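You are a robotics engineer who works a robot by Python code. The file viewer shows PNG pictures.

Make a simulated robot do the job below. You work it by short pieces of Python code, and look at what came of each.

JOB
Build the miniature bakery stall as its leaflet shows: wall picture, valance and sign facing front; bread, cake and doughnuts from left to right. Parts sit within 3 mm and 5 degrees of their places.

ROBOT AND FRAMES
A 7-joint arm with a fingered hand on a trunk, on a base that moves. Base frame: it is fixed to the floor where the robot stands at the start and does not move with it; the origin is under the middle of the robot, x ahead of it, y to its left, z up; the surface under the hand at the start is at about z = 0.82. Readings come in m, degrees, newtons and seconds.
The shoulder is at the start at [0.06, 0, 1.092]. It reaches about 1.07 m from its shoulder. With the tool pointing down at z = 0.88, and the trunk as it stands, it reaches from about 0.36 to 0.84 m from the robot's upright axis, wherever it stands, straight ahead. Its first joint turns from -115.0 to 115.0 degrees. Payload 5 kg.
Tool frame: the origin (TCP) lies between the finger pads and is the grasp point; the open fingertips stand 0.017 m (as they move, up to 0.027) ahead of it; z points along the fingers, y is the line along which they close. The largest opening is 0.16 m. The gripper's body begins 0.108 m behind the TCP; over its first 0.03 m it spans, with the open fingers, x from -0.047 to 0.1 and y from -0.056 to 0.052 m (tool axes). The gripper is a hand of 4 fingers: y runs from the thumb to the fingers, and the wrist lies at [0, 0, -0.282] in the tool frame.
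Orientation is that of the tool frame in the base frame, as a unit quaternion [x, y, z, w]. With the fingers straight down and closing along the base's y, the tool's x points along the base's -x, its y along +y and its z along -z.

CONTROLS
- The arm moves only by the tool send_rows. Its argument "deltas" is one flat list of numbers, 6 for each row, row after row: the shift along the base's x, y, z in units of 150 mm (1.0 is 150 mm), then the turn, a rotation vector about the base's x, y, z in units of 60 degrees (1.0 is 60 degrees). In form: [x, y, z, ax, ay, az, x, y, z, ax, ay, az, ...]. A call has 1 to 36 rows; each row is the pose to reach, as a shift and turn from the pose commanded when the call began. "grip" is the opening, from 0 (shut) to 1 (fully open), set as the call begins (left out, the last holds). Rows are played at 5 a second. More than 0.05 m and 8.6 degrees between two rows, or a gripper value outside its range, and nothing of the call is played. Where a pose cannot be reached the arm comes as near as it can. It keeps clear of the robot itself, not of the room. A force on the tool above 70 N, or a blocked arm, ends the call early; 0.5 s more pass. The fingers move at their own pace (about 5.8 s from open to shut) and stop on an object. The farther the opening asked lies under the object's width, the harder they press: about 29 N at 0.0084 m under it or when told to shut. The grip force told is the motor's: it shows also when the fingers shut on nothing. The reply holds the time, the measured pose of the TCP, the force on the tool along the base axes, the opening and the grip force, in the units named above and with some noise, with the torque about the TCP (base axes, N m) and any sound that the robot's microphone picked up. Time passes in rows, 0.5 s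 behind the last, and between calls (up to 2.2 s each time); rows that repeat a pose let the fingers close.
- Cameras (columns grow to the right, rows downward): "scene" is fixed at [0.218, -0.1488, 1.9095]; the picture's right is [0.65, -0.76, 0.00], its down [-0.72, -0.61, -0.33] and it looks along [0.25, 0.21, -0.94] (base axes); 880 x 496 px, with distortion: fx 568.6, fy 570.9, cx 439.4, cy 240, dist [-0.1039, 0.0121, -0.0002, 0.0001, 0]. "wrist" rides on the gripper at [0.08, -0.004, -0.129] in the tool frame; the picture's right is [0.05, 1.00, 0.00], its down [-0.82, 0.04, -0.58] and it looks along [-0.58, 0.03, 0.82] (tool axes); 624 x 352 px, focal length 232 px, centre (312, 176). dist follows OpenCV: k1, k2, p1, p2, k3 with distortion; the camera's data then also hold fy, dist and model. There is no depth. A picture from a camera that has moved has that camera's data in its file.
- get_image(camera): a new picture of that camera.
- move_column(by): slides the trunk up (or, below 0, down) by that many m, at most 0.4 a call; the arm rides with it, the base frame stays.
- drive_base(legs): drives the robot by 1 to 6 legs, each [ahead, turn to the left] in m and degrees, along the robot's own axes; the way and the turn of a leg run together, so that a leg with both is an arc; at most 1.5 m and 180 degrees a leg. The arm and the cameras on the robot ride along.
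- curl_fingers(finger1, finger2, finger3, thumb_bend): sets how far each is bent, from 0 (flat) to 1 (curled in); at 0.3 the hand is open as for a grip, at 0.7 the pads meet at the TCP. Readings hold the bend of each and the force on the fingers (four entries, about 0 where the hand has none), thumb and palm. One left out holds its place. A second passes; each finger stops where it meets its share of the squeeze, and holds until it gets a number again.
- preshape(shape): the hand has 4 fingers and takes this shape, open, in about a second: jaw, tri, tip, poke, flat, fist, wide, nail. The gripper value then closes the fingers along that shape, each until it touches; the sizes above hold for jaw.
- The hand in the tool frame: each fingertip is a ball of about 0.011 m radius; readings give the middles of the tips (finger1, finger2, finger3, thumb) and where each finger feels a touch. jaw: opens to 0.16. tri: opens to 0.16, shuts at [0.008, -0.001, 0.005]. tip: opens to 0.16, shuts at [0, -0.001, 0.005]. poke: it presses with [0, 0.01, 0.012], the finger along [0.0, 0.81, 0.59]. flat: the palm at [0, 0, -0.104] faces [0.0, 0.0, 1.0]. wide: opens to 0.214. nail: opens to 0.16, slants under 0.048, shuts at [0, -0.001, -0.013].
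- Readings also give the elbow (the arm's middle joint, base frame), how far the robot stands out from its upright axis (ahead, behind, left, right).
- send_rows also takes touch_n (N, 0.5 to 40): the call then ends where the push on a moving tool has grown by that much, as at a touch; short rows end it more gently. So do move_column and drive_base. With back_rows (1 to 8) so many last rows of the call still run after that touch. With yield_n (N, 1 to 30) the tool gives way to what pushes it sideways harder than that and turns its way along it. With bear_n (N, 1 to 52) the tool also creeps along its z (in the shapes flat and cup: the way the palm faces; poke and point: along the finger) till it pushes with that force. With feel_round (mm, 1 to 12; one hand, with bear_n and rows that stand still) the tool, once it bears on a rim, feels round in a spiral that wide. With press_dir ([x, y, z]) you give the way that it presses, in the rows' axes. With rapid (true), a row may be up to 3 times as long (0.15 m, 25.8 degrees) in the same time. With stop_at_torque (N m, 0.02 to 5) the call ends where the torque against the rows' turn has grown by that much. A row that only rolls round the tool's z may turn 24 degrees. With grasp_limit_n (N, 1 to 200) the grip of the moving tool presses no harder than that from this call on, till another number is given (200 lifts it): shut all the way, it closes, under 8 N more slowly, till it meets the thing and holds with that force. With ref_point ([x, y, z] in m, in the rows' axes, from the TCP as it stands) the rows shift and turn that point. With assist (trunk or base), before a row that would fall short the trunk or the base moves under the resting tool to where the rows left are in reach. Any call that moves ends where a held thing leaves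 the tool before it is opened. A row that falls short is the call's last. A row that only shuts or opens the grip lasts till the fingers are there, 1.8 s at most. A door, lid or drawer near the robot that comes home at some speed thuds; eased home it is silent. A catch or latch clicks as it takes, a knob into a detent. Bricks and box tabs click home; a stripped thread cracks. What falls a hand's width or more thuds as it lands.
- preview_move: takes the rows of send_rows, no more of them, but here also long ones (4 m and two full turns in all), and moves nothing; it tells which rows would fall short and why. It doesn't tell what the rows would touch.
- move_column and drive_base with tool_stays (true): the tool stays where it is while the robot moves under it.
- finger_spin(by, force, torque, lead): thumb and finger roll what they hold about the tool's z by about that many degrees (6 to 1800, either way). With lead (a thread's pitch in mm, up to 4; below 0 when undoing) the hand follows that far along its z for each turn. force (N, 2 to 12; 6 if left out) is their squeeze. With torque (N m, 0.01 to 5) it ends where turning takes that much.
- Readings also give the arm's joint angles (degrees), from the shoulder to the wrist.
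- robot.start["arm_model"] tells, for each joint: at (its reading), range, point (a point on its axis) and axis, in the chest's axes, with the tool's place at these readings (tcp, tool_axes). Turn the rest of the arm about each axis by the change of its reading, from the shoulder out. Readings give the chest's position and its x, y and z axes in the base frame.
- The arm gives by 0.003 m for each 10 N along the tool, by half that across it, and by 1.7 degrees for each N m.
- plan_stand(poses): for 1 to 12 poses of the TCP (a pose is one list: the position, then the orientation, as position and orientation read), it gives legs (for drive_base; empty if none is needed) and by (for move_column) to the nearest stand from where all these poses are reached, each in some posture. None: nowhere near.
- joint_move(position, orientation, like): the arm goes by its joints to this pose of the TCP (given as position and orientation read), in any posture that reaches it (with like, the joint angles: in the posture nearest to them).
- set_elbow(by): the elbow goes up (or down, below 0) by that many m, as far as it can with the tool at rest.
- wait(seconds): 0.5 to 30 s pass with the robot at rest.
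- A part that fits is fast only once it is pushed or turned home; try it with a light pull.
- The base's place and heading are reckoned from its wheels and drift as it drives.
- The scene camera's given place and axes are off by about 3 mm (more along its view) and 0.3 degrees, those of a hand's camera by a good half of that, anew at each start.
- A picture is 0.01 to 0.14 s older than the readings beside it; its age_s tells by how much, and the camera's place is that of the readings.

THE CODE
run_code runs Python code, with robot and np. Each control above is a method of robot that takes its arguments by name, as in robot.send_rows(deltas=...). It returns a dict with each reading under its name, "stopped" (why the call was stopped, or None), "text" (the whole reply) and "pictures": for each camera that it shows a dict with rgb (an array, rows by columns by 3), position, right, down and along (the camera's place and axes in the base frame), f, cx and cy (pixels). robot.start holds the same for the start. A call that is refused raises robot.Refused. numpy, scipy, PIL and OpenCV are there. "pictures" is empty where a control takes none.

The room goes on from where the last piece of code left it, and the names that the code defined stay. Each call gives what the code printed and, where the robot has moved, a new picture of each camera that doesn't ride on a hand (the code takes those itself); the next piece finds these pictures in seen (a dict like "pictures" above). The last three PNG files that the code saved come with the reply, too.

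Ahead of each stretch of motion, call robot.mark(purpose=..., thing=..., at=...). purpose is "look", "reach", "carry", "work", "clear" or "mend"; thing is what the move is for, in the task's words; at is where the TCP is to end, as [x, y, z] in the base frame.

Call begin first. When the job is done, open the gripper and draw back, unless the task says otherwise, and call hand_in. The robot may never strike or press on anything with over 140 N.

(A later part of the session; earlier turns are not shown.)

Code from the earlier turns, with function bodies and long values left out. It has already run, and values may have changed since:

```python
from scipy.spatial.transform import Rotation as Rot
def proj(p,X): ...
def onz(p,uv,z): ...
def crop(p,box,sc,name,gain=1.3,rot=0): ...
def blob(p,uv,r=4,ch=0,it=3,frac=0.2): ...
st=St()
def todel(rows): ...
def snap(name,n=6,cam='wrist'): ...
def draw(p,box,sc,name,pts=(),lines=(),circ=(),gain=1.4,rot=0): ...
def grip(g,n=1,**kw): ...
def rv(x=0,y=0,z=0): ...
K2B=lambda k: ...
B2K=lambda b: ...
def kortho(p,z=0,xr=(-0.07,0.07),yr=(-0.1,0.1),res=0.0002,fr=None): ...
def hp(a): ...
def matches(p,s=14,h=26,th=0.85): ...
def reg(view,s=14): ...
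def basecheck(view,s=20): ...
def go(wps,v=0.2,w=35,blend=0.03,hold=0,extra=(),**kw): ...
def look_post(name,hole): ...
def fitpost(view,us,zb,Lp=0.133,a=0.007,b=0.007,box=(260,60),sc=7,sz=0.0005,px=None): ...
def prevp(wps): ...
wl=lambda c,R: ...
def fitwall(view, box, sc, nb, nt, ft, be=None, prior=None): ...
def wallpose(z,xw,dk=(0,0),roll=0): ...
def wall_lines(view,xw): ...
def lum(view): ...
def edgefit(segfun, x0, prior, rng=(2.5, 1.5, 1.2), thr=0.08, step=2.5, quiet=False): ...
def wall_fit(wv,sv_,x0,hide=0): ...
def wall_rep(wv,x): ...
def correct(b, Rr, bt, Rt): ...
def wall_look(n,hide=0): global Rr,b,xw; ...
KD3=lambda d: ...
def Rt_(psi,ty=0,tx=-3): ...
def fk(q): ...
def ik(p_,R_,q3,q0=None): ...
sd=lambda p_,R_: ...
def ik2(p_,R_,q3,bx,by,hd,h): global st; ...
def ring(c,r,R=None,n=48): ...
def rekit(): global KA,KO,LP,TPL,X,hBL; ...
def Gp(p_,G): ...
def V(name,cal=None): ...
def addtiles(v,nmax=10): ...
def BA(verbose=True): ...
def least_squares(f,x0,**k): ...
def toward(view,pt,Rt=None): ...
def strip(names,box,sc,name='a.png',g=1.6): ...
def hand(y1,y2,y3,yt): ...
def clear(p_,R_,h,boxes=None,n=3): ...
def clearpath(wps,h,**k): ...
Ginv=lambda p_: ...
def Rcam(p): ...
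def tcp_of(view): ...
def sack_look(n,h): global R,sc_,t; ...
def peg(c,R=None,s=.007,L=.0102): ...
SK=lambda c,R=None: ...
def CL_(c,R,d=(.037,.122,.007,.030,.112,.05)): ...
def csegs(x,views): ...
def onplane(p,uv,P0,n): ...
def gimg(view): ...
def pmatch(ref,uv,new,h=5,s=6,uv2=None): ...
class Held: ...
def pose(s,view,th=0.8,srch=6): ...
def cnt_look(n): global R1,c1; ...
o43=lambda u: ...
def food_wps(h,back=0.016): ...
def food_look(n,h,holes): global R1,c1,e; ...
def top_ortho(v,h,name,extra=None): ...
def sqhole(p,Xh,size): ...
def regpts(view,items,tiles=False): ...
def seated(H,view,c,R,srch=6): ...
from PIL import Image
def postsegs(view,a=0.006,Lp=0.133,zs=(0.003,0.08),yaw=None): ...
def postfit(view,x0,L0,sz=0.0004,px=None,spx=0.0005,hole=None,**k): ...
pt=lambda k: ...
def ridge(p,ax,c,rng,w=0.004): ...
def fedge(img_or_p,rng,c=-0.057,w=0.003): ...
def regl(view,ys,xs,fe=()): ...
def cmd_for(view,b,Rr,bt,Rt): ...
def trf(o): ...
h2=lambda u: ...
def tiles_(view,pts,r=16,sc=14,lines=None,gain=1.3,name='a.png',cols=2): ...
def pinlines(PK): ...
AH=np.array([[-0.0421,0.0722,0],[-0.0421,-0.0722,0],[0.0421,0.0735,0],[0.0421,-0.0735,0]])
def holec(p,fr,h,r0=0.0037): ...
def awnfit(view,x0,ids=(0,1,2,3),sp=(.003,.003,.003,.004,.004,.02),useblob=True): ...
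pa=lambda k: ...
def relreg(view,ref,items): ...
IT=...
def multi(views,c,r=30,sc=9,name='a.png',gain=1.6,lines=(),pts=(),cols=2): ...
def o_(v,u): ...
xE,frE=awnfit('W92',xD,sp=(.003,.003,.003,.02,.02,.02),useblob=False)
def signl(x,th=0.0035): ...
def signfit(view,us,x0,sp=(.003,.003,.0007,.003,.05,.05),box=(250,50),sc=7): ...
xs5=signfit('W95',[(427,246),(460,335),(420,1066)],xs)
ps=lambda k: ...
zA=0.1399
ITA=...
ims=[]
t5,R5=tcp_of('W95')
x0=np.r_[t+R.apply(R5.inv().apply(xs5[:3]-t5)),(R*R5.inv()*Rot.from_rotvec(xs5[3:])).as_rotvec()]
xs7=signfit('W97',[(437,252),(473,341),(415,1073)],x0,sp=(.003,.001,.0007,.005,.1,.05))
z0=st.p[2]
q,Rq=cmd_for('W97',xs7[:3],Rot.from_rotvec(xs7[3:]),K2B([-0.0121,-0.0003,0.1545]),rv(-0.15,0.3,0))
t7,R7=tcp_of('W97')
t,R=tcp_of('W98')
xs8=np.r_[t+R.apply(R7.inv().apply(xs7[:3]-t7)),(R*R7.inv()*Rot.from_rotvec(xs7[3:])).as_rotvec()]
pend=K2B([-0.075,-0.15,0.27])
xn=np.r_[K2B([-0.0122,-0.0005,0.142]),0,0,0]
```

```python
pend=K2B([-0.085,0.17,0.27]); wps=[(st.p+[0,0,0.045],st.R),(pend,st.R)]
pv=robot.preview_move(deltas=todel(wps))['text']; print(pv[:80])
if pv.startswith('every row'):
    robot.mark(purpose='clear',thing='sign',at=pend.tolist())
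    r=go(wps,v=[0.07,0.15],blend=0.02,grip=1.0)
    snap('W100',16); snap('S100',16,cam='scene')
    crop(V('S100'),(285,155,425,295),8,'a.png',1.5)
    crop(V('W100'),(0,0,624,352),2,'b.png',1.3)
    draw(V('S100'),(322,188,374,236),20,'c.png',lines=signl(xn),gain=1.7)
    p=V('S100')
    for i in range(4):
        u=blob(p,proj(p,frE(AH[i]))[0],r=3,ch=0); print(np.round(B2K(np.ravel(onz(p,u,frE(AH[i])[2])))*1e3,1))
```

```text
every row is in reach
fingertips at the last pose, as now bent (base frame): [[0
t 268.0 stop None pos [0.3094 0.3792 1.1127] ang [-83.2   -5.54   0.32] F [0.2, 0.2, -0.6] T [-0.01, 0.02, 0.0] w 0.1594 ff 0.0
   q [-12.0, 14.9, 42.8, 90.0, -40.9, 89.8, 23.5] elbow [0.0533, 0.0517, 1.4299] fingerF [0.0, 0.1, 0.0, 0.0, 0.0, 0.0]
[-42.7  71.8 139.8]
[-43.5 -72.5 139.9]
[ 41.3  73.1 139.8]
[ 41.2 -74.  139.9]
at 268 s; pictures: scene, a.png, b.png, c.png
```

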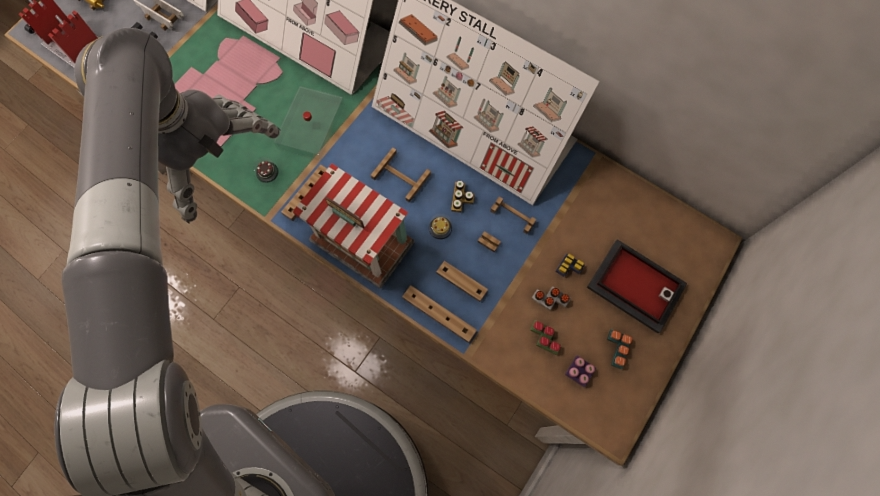

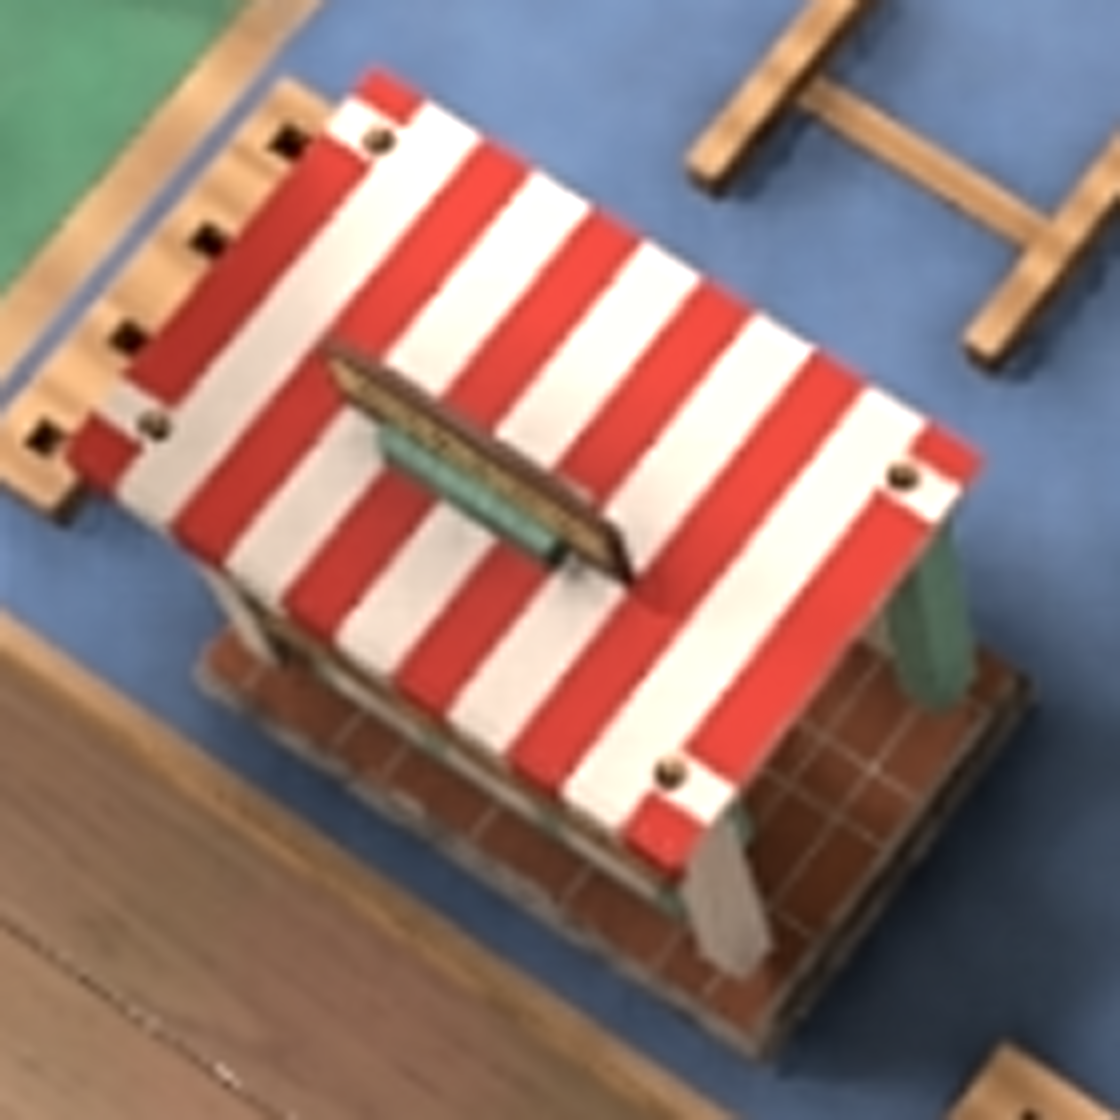

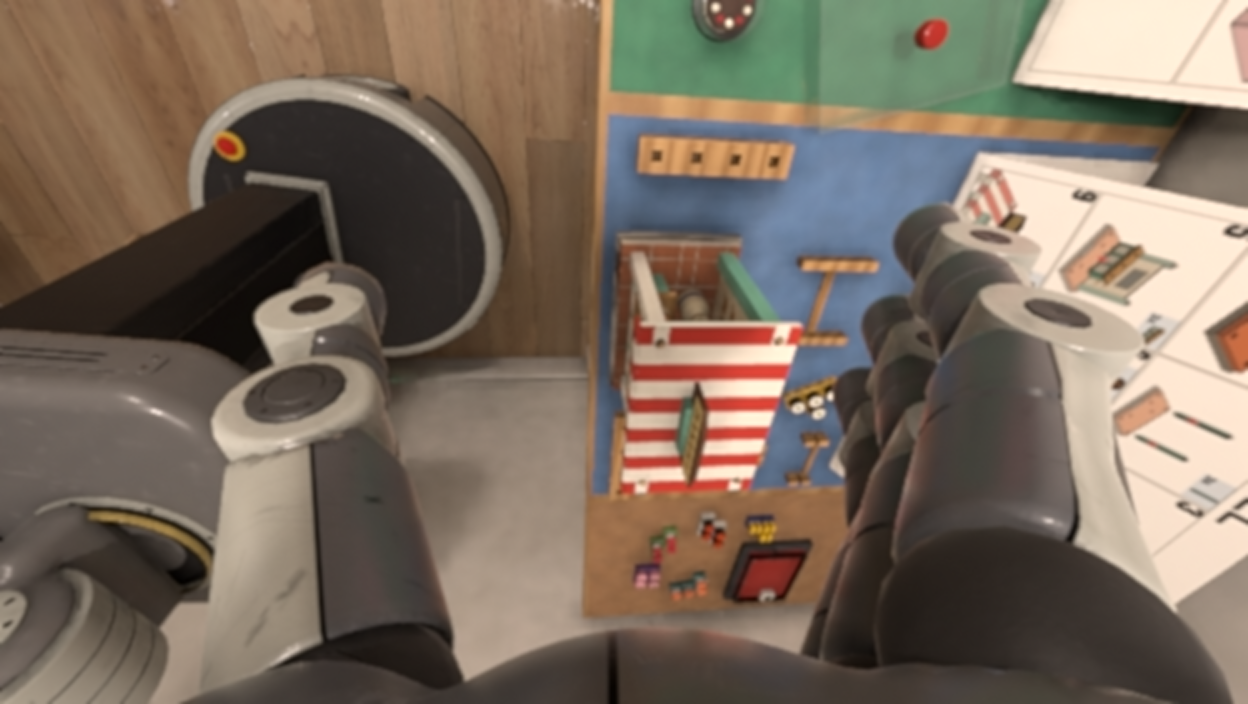

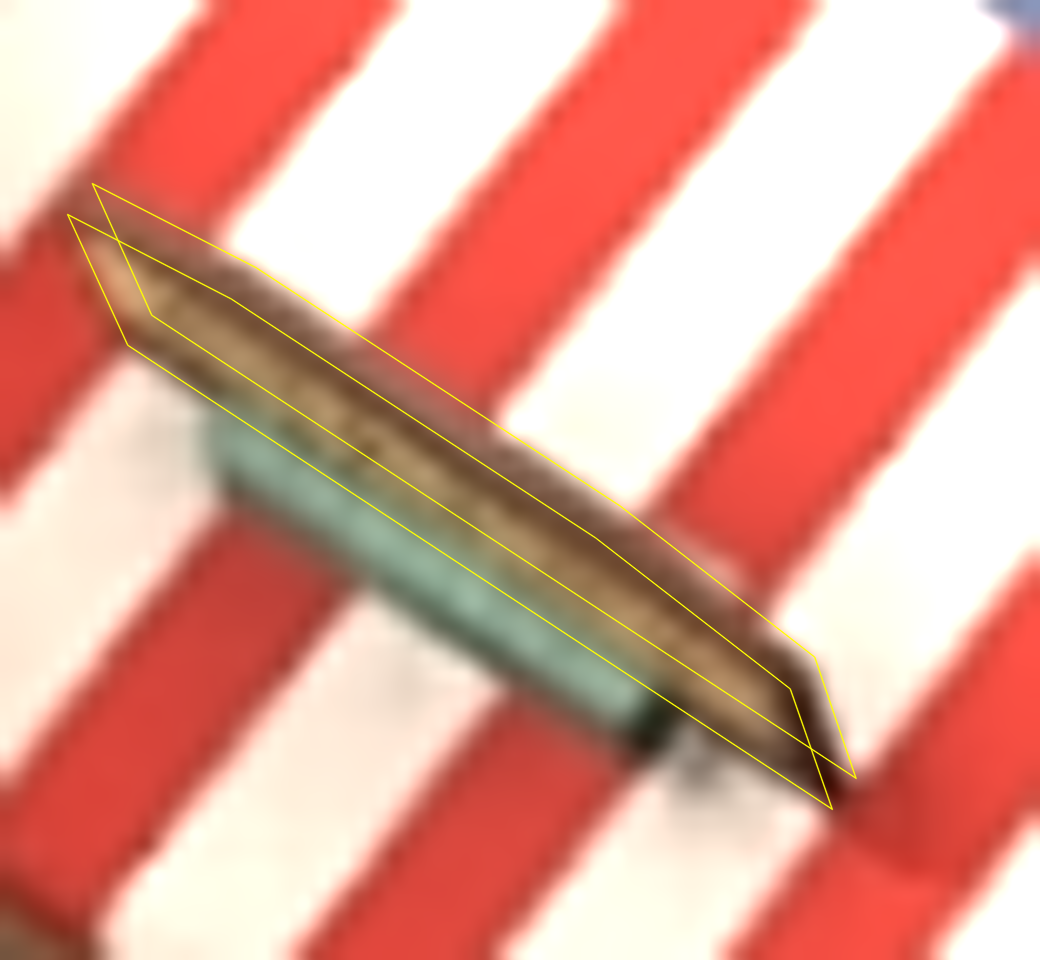

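```python
A=robot.start['pictures']['scene']['rgb']; B=V('S100')['rgb']
Image.fromarray(np.vstack([A[0:470,0:760],B[0:470,0:760]]).astype(np.uint8)).resize((1064,1316),Image.BICUBIC).save('a.png')
crop(V('W100'),(295,105,415,255),8,'b.png',1.7)
crop(V('W85'),(250,45,350,180),8,'c.png',1.4)
```

```text
at 268 s; pictures: a.png, b.png, c.png
```

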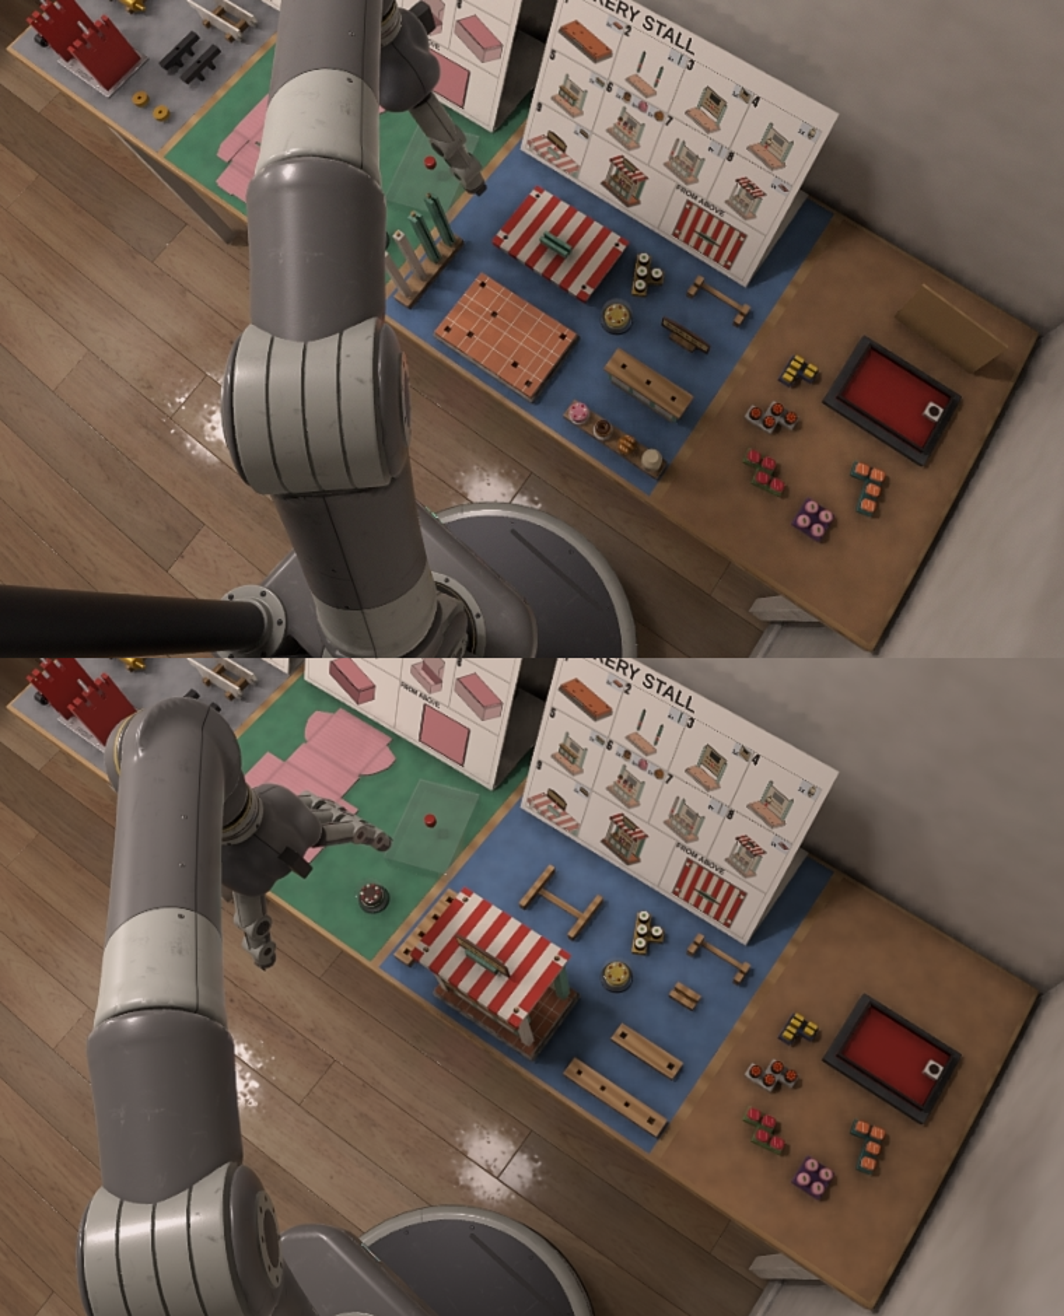

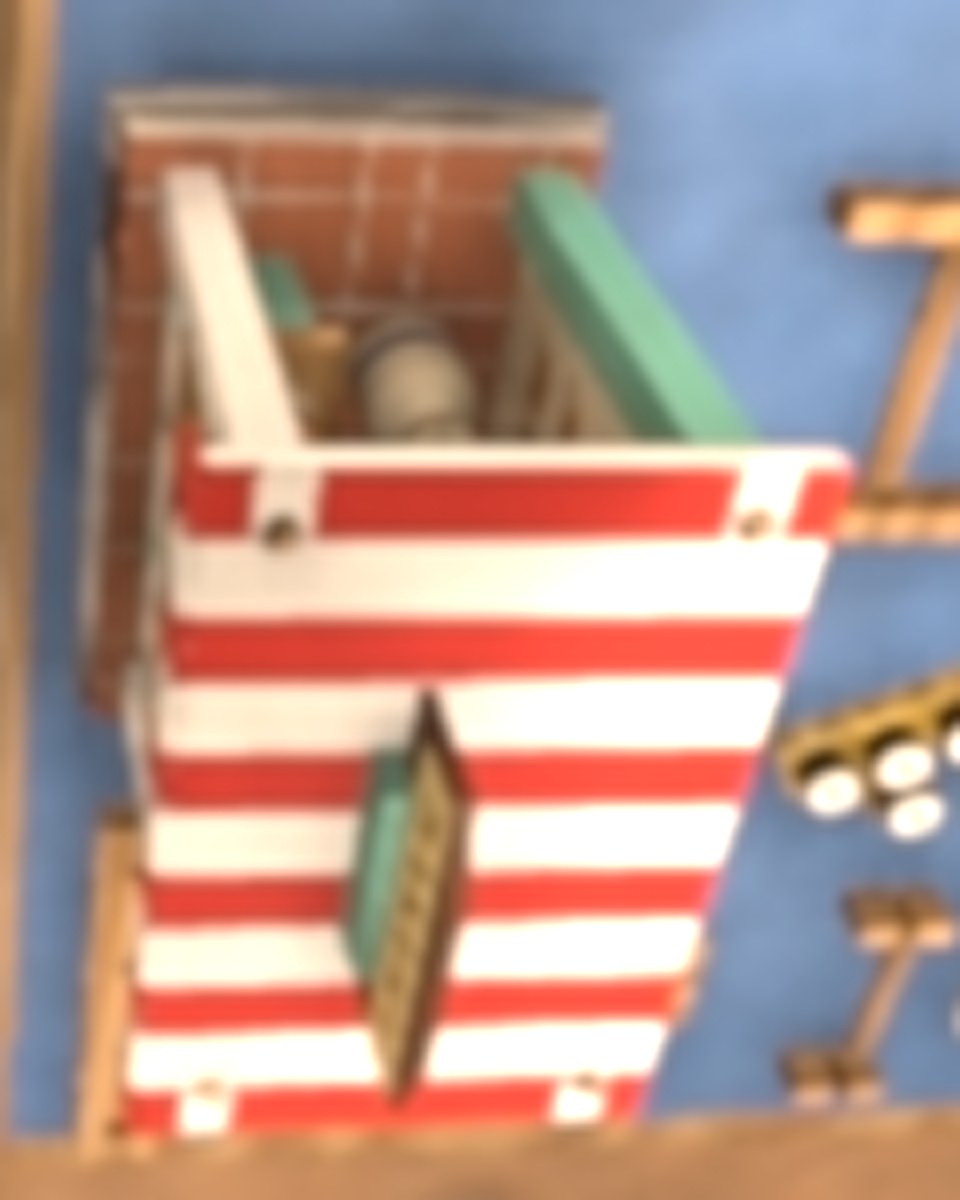

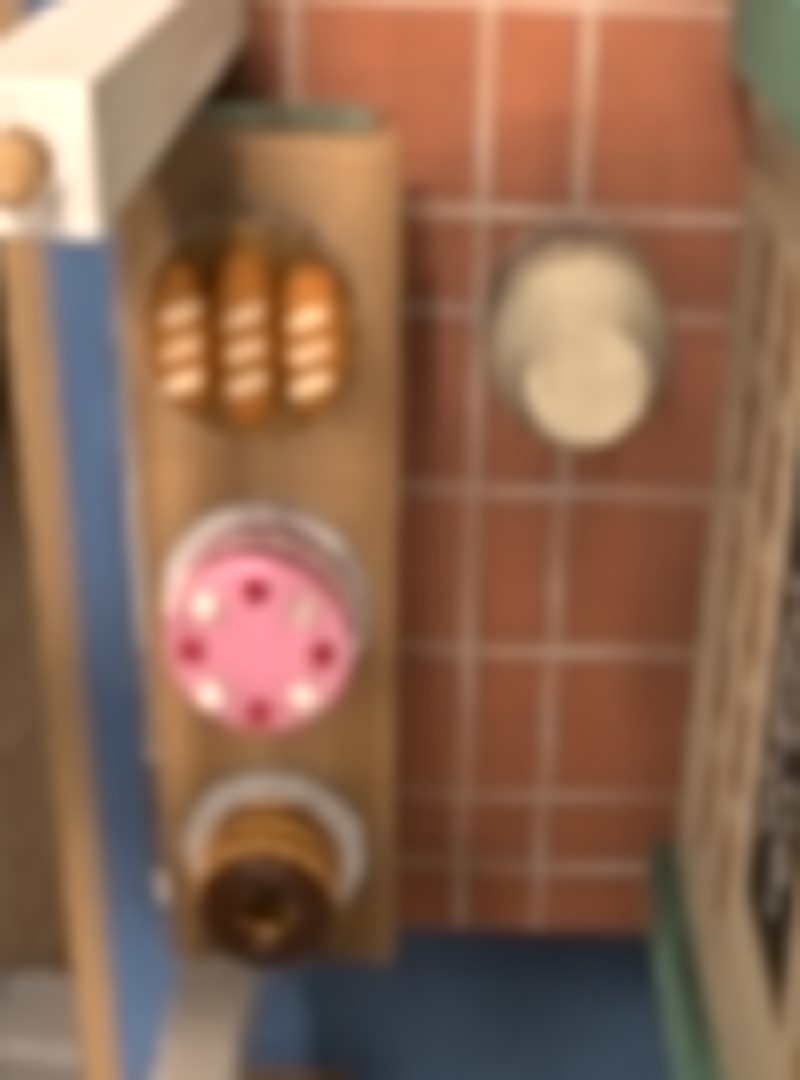

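Request:
hand_in()

```text
Handed in.
```

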